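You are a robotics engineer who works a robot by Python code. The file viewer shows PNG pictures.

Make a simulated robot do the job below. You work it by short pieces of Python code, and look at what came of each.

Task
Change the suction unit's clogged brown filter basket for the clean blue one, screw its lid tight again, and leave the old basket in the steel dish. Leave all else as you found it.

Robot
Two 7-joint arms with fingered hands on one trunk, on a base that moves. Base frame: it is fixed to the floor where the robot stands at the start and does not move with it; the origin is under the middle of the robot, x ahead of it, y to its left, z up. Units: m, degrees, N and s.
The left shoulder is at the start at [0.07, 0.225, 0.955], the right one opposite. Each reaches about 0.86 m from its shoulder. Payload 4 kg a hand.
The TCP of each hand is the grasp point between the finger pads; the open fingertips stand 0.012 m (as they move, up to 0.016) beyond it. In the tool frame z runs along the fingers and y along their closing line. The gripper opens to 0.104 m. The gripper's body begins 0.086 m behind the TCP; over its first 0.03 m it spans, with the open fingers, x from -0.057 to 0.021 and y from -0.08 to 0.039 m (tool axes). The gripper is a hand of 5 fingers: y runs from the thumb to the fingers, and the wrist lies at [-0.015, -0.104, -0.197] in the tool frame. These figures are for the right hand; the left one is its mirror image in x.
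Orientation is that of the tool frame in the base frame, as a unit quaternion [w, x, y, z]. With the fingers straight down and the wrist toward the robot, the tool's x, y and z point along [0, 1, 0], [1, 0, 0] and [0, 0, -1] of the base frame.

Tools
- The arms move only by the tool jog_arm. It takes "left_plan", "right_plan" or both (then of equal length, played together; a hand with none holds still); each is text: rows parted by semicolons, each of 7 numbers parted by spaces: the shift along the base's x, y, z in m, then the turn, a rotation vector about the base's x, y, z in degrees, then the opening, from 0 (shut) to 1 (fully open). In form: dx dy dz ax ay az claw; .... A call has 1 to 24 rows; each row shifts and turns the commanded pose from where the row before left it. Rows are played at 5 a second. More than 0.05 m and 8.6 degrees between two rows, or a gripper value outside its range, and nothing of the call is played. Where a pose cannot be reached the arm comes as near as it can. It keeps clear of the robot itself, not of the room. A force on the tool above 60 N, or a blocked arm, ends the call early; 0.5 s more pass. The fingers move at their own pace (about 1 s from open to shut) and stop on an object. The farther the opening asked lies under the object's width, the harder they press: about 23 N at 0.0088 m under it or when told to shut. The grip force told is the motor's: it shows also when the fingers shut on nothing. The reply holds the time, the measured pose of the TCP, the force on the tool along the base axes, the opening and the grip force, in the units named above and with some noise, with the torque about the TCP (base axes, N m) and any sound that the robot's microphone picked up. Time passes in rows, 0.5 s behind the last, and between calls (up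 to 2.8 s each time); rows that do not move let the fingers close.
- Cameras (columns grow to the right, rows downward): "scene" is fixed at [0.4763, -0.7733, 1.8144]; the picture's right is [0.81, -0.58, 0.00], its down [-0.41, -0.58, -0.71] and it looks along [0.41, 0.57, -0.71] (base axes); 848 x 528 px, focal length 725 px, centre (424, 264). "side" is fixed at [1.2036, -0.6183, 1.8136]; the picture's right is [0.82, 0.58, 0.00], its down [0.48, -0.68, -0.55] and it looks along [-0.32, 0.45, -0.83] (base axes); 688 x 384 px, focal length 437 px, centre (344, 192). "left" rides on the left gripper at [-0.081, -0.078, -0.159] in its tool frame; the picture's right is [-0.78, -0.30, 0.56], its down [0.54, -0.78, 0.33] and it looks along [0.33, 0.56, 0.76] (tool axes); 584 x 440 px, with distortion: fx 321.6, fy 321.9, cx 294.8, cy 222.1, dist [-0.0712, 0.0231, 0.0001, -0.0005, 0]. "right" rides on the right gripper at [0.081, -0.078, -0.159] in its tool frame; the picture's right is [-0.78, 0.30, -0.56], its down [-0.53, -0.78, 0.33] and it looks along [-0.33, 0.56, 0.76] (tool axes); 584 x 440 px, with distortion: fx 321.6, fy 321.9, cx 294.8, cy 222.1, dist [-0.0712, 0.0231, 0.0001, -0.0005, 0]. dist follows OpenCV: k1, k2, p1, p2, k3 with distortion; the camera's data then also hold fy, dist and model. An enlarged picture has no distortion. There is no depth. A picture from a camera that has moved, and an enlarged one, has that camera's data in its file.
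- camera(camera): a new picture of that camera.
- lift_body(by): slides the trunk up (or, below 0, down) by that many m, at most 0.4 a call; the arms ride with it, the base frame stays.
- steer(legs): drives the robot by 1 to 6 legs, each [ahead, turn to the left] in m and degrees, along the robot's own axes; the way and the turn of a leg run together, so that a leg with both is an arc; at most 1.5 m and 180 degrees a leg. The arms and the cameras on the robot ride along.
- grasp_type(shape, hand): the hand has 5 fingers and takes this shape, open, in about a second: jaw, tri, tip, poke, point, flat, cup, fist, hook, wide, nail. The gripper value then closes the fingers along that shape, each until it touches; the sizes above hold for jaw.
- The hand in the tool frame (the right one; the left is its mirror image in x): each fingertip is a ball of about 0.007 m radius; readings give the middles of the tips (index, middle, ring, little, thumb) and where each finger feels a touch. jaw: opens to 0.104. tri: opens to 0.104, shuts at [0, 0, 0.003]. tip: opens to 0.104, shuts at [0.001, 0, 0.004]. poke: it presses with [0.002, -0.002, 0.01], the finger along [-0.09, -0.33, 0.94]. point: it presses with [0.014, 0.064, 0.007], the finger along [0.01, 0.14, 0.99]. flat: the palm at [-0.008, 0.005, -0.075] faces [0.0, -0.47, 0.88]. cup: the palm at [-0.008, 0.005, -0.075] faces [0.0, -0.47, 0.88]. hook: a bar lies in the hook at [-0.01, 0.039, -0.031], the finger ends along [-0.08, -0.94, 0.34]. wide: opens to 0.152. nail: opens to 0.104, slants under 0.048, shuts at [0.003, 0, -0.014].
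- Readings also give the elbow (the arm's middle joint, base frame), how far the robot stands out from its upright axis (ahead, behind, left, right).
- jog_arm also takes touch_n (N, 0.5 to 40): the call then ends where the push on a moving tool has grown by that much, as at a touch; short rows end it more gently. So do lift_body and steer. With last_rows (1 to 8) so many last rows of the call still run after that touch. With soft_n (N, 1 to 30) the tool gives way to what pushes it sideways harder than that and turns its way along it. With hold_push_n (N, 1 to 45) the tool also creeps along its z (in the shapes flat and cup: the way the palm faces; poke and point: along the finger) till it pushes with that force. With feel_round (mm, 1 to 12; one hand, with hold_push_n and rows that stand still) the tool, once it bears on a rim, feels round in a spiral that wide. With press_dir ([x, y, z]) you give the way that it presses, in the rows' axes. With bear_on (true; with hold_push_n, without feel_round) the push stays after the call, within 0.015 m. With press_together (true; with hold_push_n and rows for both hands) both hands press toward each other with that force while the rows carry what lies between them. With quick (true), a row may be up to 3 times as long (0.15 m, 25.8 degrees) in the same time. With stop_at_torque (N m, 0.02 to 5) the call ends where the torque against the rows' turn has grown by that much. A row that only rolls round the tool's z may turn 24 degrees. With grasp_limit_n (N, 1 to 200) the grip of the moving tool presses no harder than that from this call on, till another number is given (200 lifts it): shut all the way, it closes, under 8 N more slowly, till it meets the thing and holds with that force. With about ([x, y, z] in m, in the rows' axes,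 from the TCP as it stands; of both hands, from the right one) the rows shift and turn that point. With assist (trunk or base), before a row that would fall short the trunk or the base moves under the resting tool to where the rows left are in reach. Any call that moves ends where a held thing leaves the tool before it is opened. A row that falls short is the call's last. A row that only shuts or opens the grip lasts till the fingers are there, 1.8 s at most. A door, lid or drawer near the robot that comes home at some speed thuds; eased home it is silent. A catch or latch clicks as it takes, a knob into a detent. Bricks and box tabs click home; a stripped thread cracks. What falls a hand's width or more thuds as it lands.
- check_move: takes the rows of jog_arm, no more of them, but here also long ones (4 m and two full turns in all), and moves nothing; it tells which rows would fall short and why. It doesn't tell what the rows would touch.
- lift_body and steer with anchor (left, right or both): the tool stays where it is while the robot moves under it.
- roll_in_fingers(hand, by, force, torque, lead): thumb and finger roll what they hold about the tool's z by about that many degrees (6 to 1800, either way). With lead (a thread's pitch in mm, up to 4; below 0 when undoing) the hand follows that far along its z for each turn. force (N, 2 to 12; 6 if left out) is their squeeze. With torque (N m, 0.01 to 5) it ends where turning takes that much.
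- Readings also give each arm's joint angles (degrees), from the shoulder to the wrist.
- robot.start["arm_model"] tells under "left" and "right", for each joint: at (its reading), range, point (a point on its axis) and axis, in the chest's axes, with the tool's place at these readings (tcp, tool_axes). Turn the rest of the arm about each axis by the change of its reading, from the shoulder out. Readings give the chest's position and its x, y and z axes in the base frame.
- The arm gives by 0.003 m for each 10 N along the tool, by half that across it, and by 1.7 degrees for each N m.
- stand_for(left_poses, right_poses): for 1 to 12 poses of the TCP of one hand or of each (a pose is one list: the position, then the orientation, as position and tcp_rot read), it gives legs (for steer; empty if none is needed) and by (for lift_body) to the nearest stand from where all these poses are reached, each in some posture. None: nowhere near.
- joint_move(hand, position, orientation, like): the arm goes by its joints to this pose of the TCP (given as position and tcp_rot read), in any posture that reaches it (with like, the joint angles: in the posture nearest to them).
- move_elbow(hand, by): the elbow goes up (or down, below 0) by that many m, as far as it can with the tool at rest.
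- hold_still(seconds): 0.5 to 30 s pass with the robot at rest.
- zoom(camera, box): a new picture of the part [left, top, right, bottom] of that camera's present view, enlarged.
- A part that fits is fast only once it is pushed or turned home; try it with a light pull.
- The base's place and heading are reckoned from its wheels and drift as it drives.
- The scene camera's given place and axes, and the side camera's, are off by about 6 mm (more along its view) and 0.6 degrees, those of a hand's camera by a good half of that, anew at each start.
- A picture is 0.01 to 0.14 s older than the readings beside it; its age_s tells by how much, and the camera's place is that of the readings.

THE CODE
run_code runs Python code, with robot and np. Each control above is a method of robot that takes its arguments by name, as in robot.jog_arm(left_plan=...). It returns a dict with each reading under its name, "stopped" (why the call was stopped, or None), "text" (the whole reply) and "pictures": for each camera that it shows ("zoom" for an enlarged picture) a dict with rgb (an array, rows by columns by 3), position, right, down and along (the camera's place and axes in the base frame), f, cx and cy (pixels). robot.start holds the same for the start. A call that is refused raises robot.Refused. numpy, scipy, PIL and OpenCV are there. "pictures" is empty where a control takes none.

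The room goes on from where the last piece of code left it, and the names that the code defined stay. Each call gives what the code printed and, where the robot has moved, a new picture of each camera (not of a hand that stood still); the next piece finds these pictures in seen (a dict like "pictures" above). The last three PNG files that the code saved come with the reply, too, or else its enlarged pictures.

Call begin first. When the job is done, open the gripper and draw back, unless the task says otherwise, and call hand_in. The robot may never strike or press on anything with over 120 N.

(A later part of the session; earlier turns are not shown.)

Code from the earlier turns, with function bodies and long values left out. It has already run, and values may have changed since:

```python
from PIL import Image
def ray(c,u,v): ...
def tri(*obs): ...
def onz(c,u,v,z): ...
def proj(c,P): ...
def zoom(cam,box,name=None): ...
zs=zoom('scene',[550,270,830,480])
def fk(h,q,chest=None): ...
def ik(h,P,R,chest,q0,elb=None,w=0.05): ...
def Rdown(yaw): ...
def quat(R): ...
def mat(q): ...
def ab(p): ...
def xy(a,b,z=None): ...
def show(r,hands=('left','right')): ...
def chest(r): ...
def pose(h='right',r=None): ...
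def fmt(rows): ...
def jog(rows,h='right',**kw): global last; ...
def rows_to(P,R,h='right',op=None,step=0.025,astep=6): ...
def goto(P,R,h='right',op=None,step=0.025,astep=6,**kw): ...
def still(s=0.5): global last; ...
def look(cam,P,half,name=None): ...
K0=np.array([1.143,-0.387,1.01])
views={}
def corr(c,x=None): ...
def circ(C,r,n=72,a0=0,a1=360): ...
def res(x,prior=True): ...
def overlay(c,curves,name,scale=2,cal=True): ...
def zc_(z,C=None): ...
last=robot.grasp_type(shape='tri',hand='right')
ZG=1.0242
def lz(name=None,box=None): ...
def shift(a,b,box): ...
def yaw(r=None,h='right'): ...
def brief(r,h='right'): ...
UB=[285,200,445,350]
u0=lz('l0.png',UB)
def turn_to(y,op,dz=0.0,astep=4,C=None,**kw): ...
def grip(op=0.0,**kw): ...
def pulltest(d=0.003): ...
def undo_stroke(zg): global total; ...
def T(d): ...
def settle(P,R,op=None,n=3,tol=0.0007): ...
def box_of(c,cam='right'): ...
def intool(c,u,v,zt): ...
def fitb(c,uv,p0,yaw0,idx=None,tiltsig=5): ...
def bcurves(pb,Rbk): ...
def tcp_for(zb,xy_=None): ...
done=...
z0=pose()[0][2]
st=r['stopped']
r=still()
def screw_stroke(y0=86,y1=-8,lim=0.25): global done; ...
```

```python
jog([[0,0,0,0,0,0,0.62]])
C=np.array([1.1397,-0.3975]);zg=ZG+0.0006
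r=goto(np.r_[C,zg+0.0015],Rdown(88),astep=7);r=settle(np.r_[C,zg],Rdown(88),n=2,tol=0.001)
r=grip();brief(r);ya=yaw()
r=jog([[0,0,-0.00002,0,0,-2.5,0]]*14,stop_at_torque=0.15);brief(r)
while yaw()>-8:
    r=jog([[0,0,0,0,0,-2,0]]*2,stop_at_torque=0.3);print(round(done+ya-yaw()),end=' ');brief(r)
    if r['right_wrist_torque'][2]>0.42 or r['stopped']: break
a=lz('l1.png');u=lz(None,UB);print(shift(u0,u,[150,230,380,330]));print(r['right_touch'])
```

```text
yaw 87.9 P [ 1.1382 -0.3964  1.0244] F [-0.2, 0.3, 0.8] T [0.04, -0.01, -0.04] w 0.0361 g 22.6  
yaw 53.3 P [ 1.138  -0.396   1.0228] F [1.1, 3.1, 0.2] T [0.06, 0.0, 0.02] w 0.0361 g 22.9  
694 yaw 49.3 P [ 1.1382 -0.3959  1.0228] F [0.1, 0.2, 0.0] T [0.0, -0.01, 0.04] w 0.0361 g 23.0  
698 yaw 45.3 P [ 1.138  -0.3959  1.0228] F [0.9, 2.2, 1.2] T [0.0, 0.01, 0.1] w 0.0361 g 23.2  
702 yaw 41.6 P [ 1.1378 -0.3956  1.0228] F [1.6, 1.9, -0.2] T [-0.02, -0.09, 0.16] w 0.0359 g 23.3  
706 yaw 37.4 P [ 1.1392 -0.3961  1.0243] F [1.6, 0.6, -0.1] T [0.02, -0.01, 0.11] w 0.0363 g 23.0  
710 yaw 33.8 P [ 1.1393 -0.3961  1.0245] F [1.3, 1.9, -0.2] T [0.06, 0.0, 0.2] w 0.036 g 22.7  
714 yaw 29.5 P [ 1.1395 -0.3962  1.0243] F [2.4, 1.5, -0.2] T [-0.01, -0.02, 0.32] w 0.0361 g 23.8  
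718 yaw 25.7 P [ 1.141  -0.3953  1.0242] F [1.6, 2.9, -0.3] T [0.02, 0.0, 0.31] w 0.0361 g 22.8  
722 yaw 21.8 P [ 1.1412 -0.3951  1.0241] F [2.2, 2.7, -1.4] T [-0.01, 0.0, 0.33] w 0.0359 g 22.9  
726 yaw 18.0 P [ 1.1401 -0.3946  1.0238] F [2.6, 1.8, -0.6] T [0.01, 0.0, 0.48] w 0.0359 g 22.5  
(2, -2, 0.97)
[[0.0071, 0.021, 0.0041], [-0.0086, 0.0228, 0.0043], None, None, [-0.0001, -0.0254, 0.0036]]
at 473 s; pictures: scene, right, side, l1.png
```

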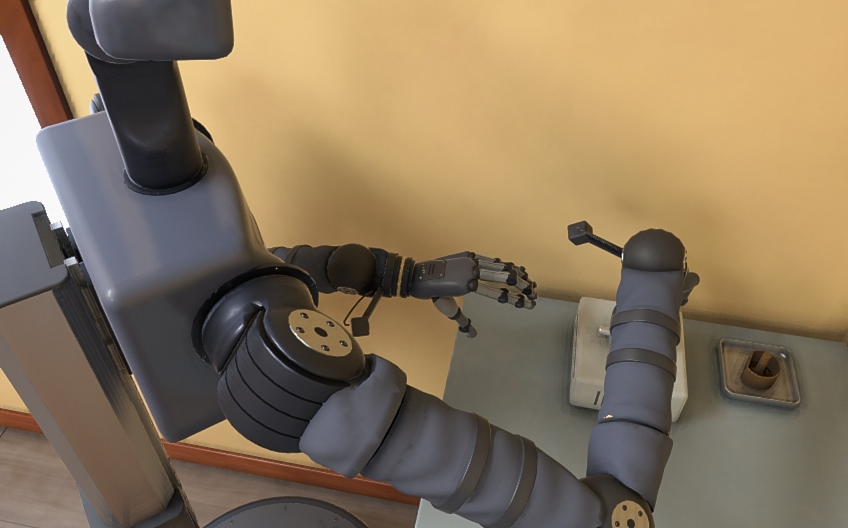

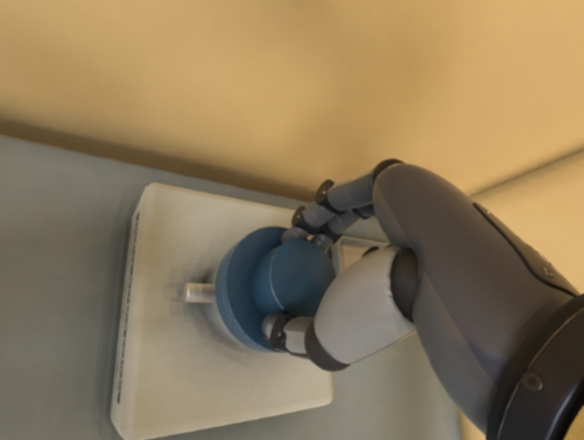

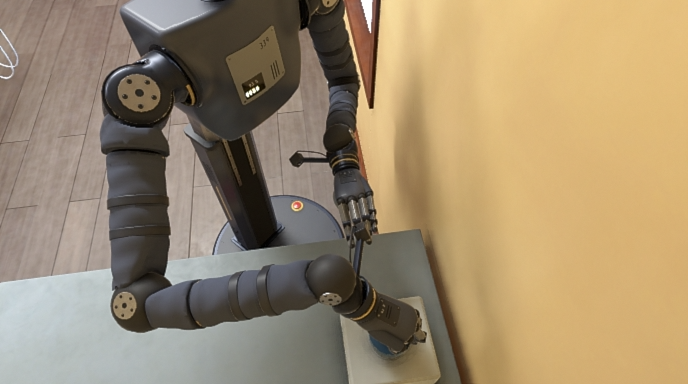

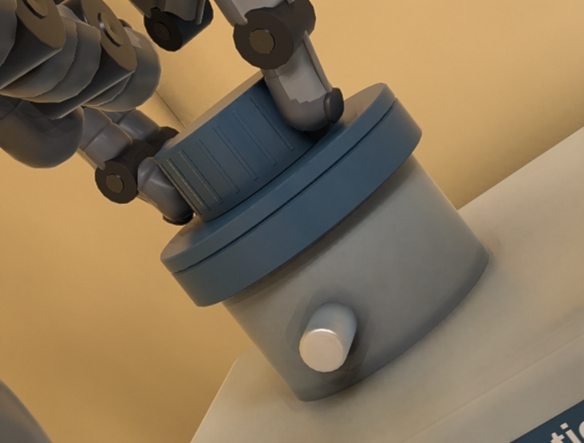

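```python
seq=[lz()]
for i in range(5):
    r=jog([[0,0,0,0,0,-1,0]]*2,stop_at_torque=0.25);print(round(done+ya-yaw()),end=' ');brief(r);seq.append(lz())
    if r['right_wrist_torque'][2]>0.62 or r['stopped']: break
u=lz(None,UB);print(shift(u0,u,[150,230,380,330]));print(r['text'])
Image.fromarray(np.vstack([np.hstack([s_['rgb'][40:320,130:450] for s_ in (seq+seq[-1:]*6)[j:j+3]]) for j in (0,3)])).save('seq.png')
```

```text
727 yaw 16.3 P [ 1.1401 -0.3943  1.0239] F [1.5, 3.4, 0.9] T [0.02, -0.06, 0.49] w 0.036 g 23.2  
729 yaw 14.4 P [ 1.1398 -0.3941  1.0239] F [3.0, 4.1, 0.3] T [0.02, -0.01, 0.58] w 0.036 g 23.5  
732 yaw 12.0 P [ 1.1389 -0.3939  1.0239] F [3.4, 3.8, -0.4] T [0.01, -0.03, 0.56] w 0.0359 g 23.0  
733 yaw 10.6 P [ 1.1391 -0.3935  1.0238] F [2.8, 4.0, -0.2] T [0.0, -0.02, 0.6] w 0.0359 g 23.0  
735 yaw 8.6 P [ 1.1395 -0.394   1.0235] F [3.2, 6.4, 0.3] T [0.04, 0.04, 0.59] w 0.0356 g 22.8  
(3, -3, 0.99)
clock: 476.2
left_position: [0.9717, -0.279, 1.0143]
left_tcp_rot: [0.378, 0.841, 0.344, 0.178]
left_wrist_force: [-0.2, -0.4, -1.1]
left_wrist_torque: [0.0, 0.0, -0.01]
left_gripper_width: 0.1036
left_grip_force: 0.0
left_shape: jaw
left_fingertips: [[-0.0058, 0.0576, 0.0025], [0.0112, 0.0592, 0.0043], [0.0281, 0.0603, 0.0003], [0.0425, 0.0577, -0.0188], [-0.0001, -0.0596, 0.0016]]
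left_joint angles: [1.5, 15.7, -48.0, 124.0, -15.3, -29.3, 23.3]
left_elbow: [0.6642, 0.1253, 0.9641]
right_position: [1.1395, -0.394, 1.0235]
right_tcp_rot: [-0.002, 0.652, 0.758, 0.0]
right_wrist_force: [3.2, 6.4, 0.3]
right_wrist_torque: [0.04, 0.04, 0.59]
right_gripper_width: 0.0356
right_grip_force: 22.8
right_shape: tri
right_fingertips: [[0.009, 0.0237, 0.0036], [-0.0081, 0.0279, 0.0038], [-0.0246, -0.0045, -0.0663], [-0.0368, -0.0048, -0.0701], [0.0019, -0.0286, 0.0028]]
right_touch: [[0.0067, 0.0223, 0.0041], [-0.007, 0.024, 0.0038], -, -, [0.0031, -0.0227, 0.0031]]
right_joint angles: [52.5, 41.0, -49.4, 101.5, 44.4, -76.4, 33.5]
right_elbow: [0.8038, -0.6149, 1.1348]
right joints allow a turn about the tool's z of: [150.0, -150.0]
trunk travel left (down, up): [-0.78, 0.16]
robot x, y, heading: [0.551, -0.1642, -3.5]
stands out: [0.667, 0.27, 0.374, 0.51]
chest position: [0.553, -0.1657, 1.284]
chest axes: [[0.9978, -0.0656, -0.0008], [0.0656, 0.9978, -0.001], [0.0009, 0.0009, 1.0]]
stops so far: 1
at 476 s; pictures: scene, right, side, seq.png
```

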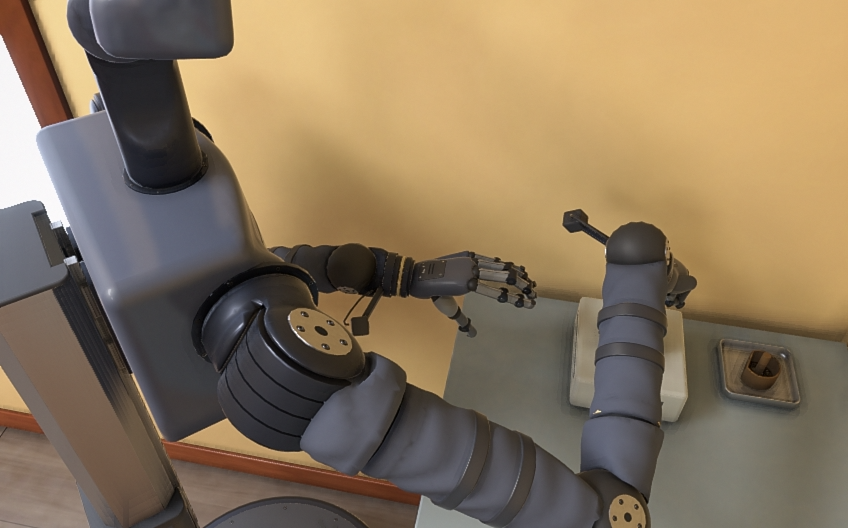

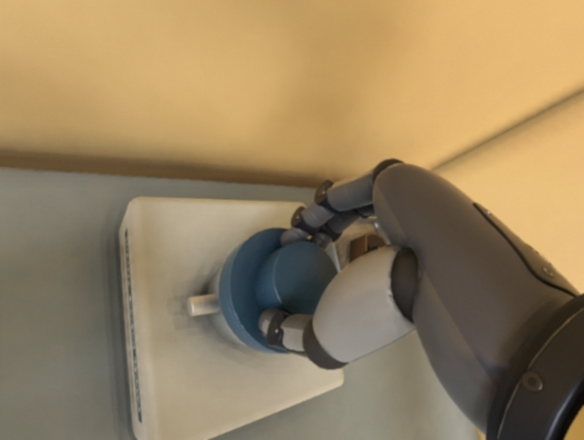

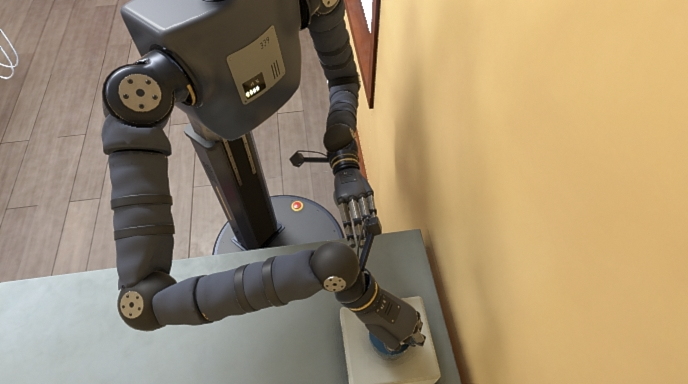

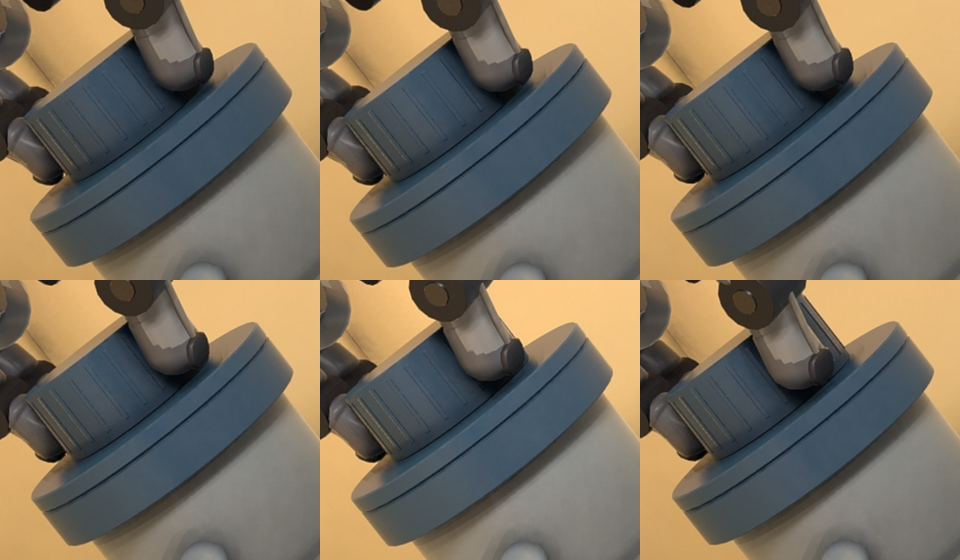

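```python
print([shift(seq[0],s_,[185,125,245,200]) for s_ in seq],[shift(seq[0],s_,[290,295,365,380]) for s_ in seq])
r=jog([[0,0,0,0,0,0,0.3],[0,0,0,0,0,0,0.5],[0,0,0,0,0,0,0.66],[0,0,0,0,0,0,0.66]]);brief(r);print(r.get('right_touch'))
r=jog([[0,0,0.006,0,0,0,0.66]]*8,touch_n=4);brief(r)
r=goto([1.03,-0.575,1.12],Rdown(6),op=1.0,step=0.02);still();show(last)
c=views['kl']
z=look('left',K0-[0,0,0.02],55)
print(c['f'],c['cx'],c['cy'],z['f'],z['cx'],z['cy'])
print('nozzle',shift(c,z,[280,265,345,340]),'lid right',shift(c,z,[340,65,410,150]),'lid left',shift(c,z,[155,205,225,285]))
Image.fromarray(np.hstack([c['rgb'],z['rgb']])).save('cmp.png')
z2=look('right',K0,70);Image.fromarray(np.hstack([views['k0']['rgb'],z2['rgb']])).save('cmp2.png')
z3=zoom('scene',[550,270,830,480],'final.png')
```

```text
[(0, 0, 1.0), (-1, 0, 0.97), (1, 0, 0.98), (1, -1, 0.98), (1, -1, 0.96), (2, -2, 0.93)] [(0, 0, 1.0), (-1, 1, 0.99), (0, 0, 0.99), (1, -1, 1.0), (1, -1, 1.0), (2, -2, 1.0)]
yaw 10.6 P [ 1.141  -0.3929  1.0235] F [1.9, 1.9, 0.9] T [0.02, 0.04, 0.21] w 0.0374 g 14.3  
[[0.0062, 0.0203, 0.0045], [-0.0077, 0.0231, 0.0045], None, None, [0.0009, -0.024, 0.0031]]
yaw 10.5 P [ 1.1382 -0.3951  1.0248] F [0.7, -0.3, 0.4] T [0.0, 0.02, -0.02] w 0.0667 g 0.0 stopped in row 2 (right hand): the force on the tool changed by as much as was asked; the commanded pose now lies on the row's line, as far along as the tool got 
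t 482.7 stopped: None | base [0.551, -0.1642, -3.5] chest z 1.285
left P [ 0.9705 -0.281   1.0139] yaw -47.0 z [ 0.561 -0.51  -0.652] F [0.2, -0.4, -0.2] T [0.01, -0.02, -0.03] w 0.1036 g 0.1
    q [1.5, 15.7, -48.0, 124.0, -15.3, -29.3, 23.3] elbow ab [-0.4319 -0.1357  0.9641]
right P [ 1.0308 -0.5749  1.1192] yaw 6.2 z [ 0.001 -0.001 -1.   ] F [0.5, -0.2, -0.1] T [0.0, -0.02, 0.02] w 0.1015 g 0.0
    q [43.2, 77.9, -31.4, 114.1, 73.5, -70.2, 21.8] elbow ab [ 0.1788 -0.7216  1.2373]
    left_mean force : [0.27, 0.12, -0.17]
    right_mean force : [0.22, -0.3, 0.11]
    stops so far : 1
1274.5 190.3 125.6 1274.5 190.3 129.5
nozzle (-1, 4, 1.0) lid right (-1, 4, 1.0) lid left (-1, 4, 1.0)
at 483 s; pictures: scene, right, side, cmp.png, cmp2.png, final.png
```

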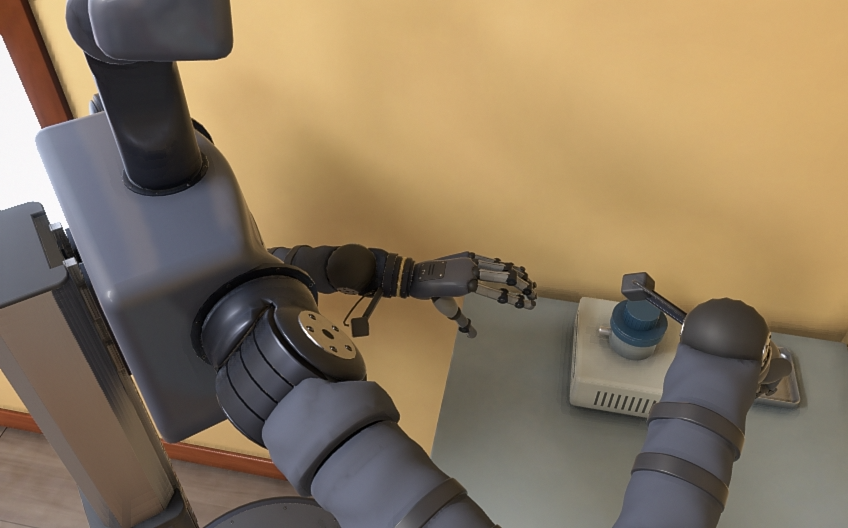

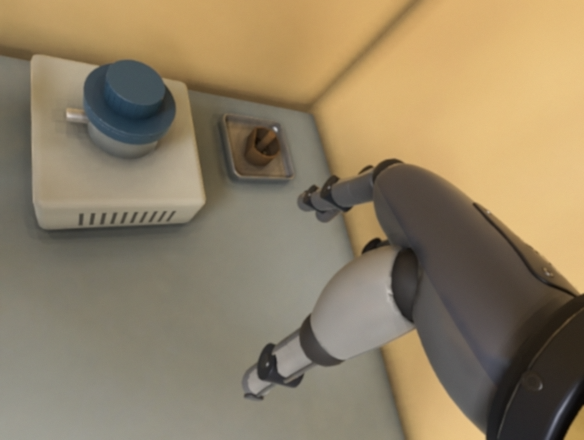

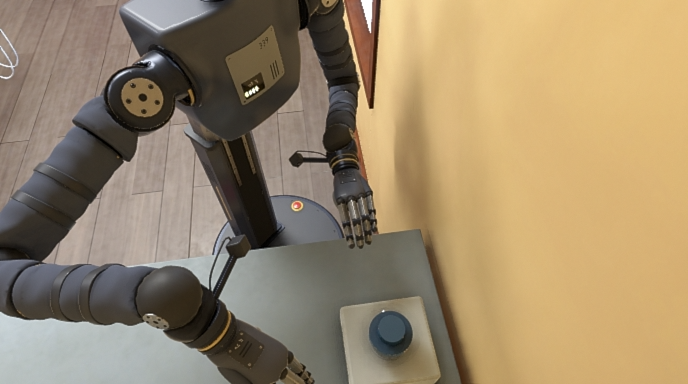

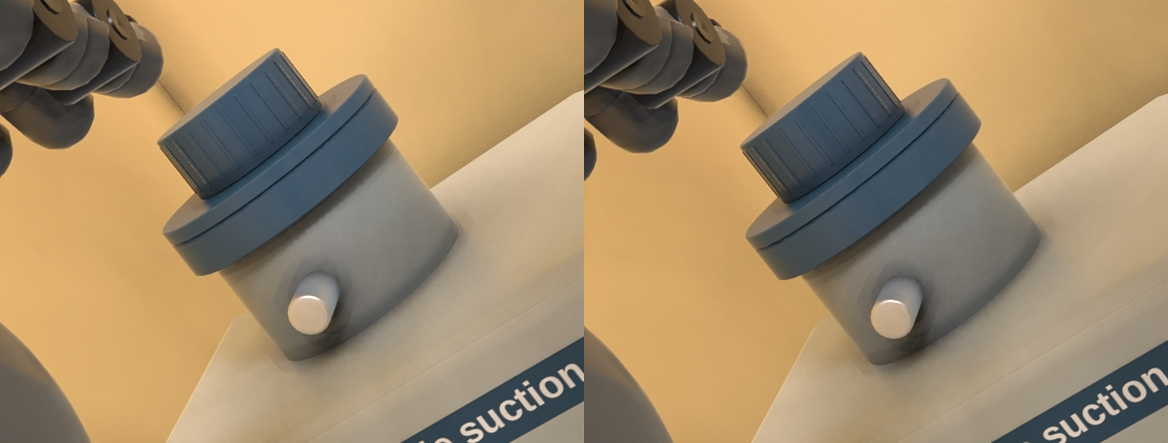

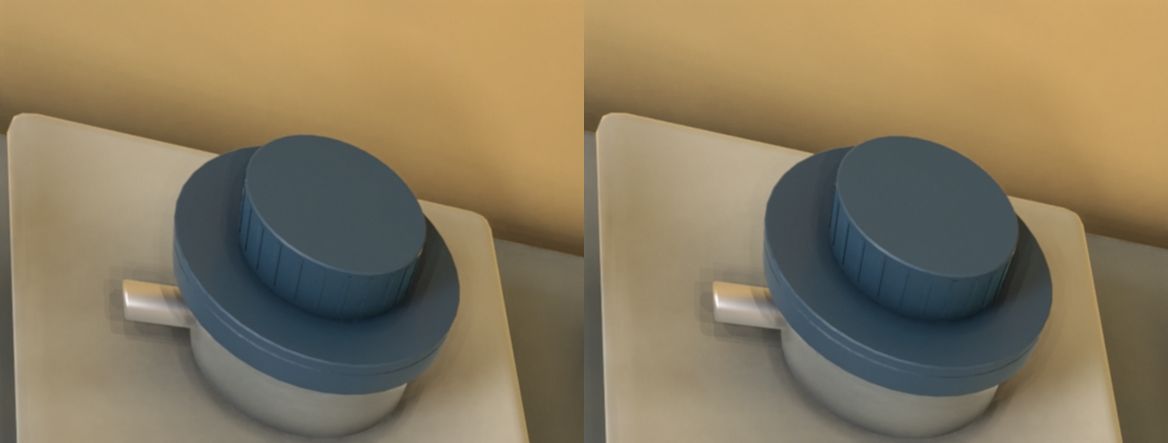

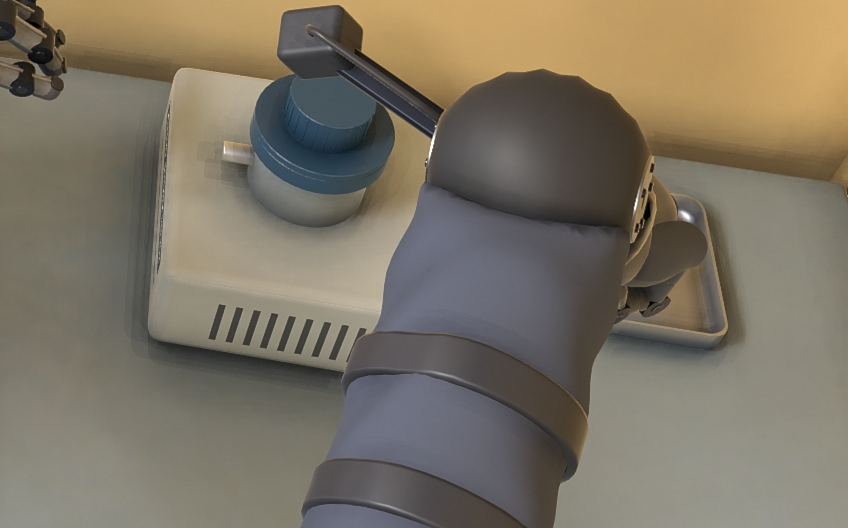

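```python
n_=lz()
print('ribs',shift(seq[-1],n_,[185,125,245,200]),'nozzle',shift(seq[-1],n_,[290,295,365,380]))
Image.fromarray(np.hstack([seq[-1]['rgb'],n_['rgb']])).save('cmp.png')
zd_=look('right',[1.305,-0.524,0.9],50,'dish.png')
r=goto([0.93,-0.66,1.12],Rdown(-20),op=1.0,step=0.025);still();show(last)
z3=zoom('scene',[550,270,830,480]);Image.fromarray(np.vstack([zs['rgb'],z3['rgb']])).save('final.png')
```

```text
ribs (-3, 4, 0.86) nozzle (-4, 4, 1.0)
t 484.8 stopped: None | base [0.551, -0.1642, -3.5] chest z 1.2864
left P [ 0.9699 -0.2801  1.0154] yaw -47.0 z [ 0.561 -0.51  -0.652] F [-0.3, 0.2, 0.5] T [0.0, 0.01, 0.0] w 0.1036 g 0.0
    q [1.3, 15.7, -47.9, 123.7, -15.5, -28.9, 23.3] elbow ab [-0.4324 -0.1392  0.9635]
right P [ 0.9306 -0.6584  1.1202] yaw -20.0 z [ 0.002  0.004 -1.   ] F [0.1, -0.3, -0.1] T [0.0, -0.02, 0.03] w 0.1015 g 0.1
    q [40.3, 111.2, -45.4, 125.7, 74.0, -50.3, 48.8] elbow ab [ 0.0819 -0.8     1.3774]
    left_mean force : [-0.21, 0.24, 0.06]
    right_mean force : [-0.31, -0.17, 0.02]
    stops so far : 1
at 485 s; pictures: scene, right, side, cmp.png, dish.png, final.png
```

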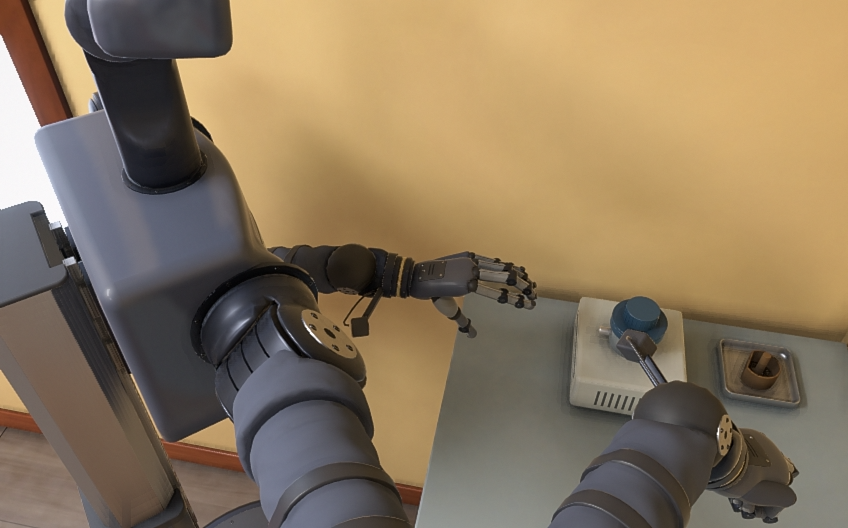

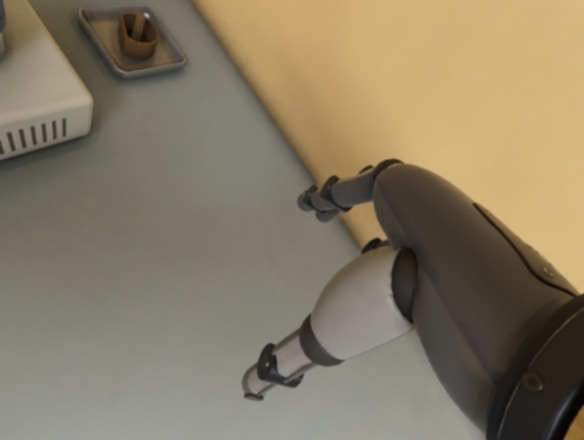

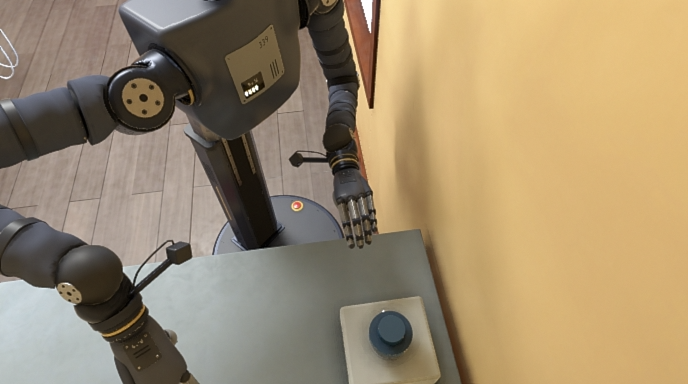

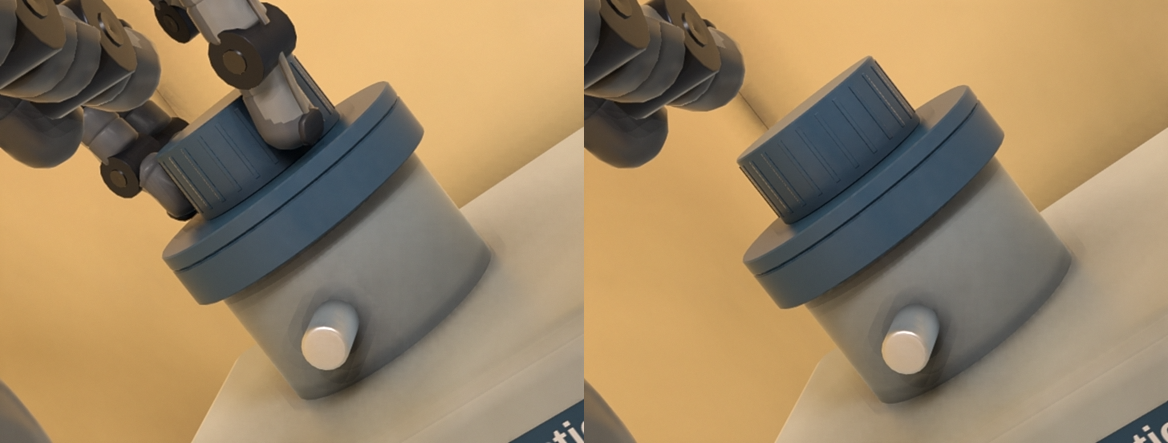

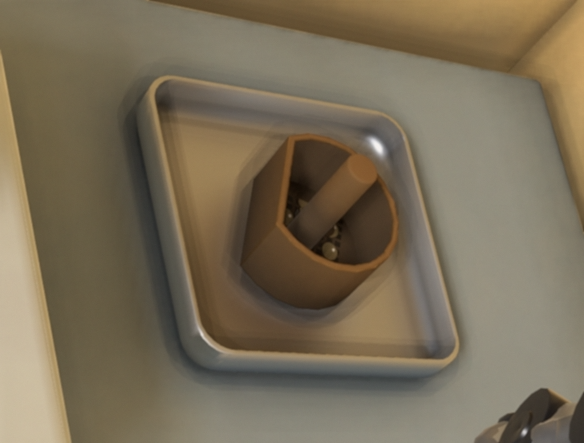

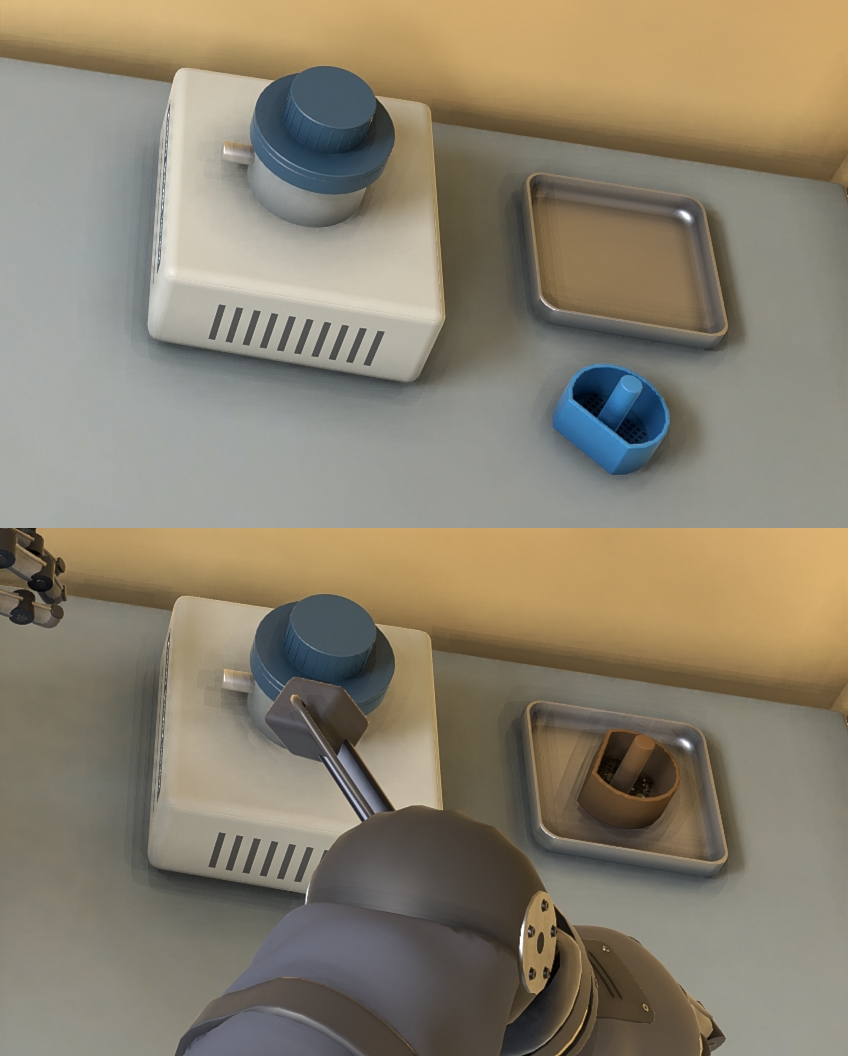

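Request:
hand_in()

```text
Handed in.
```

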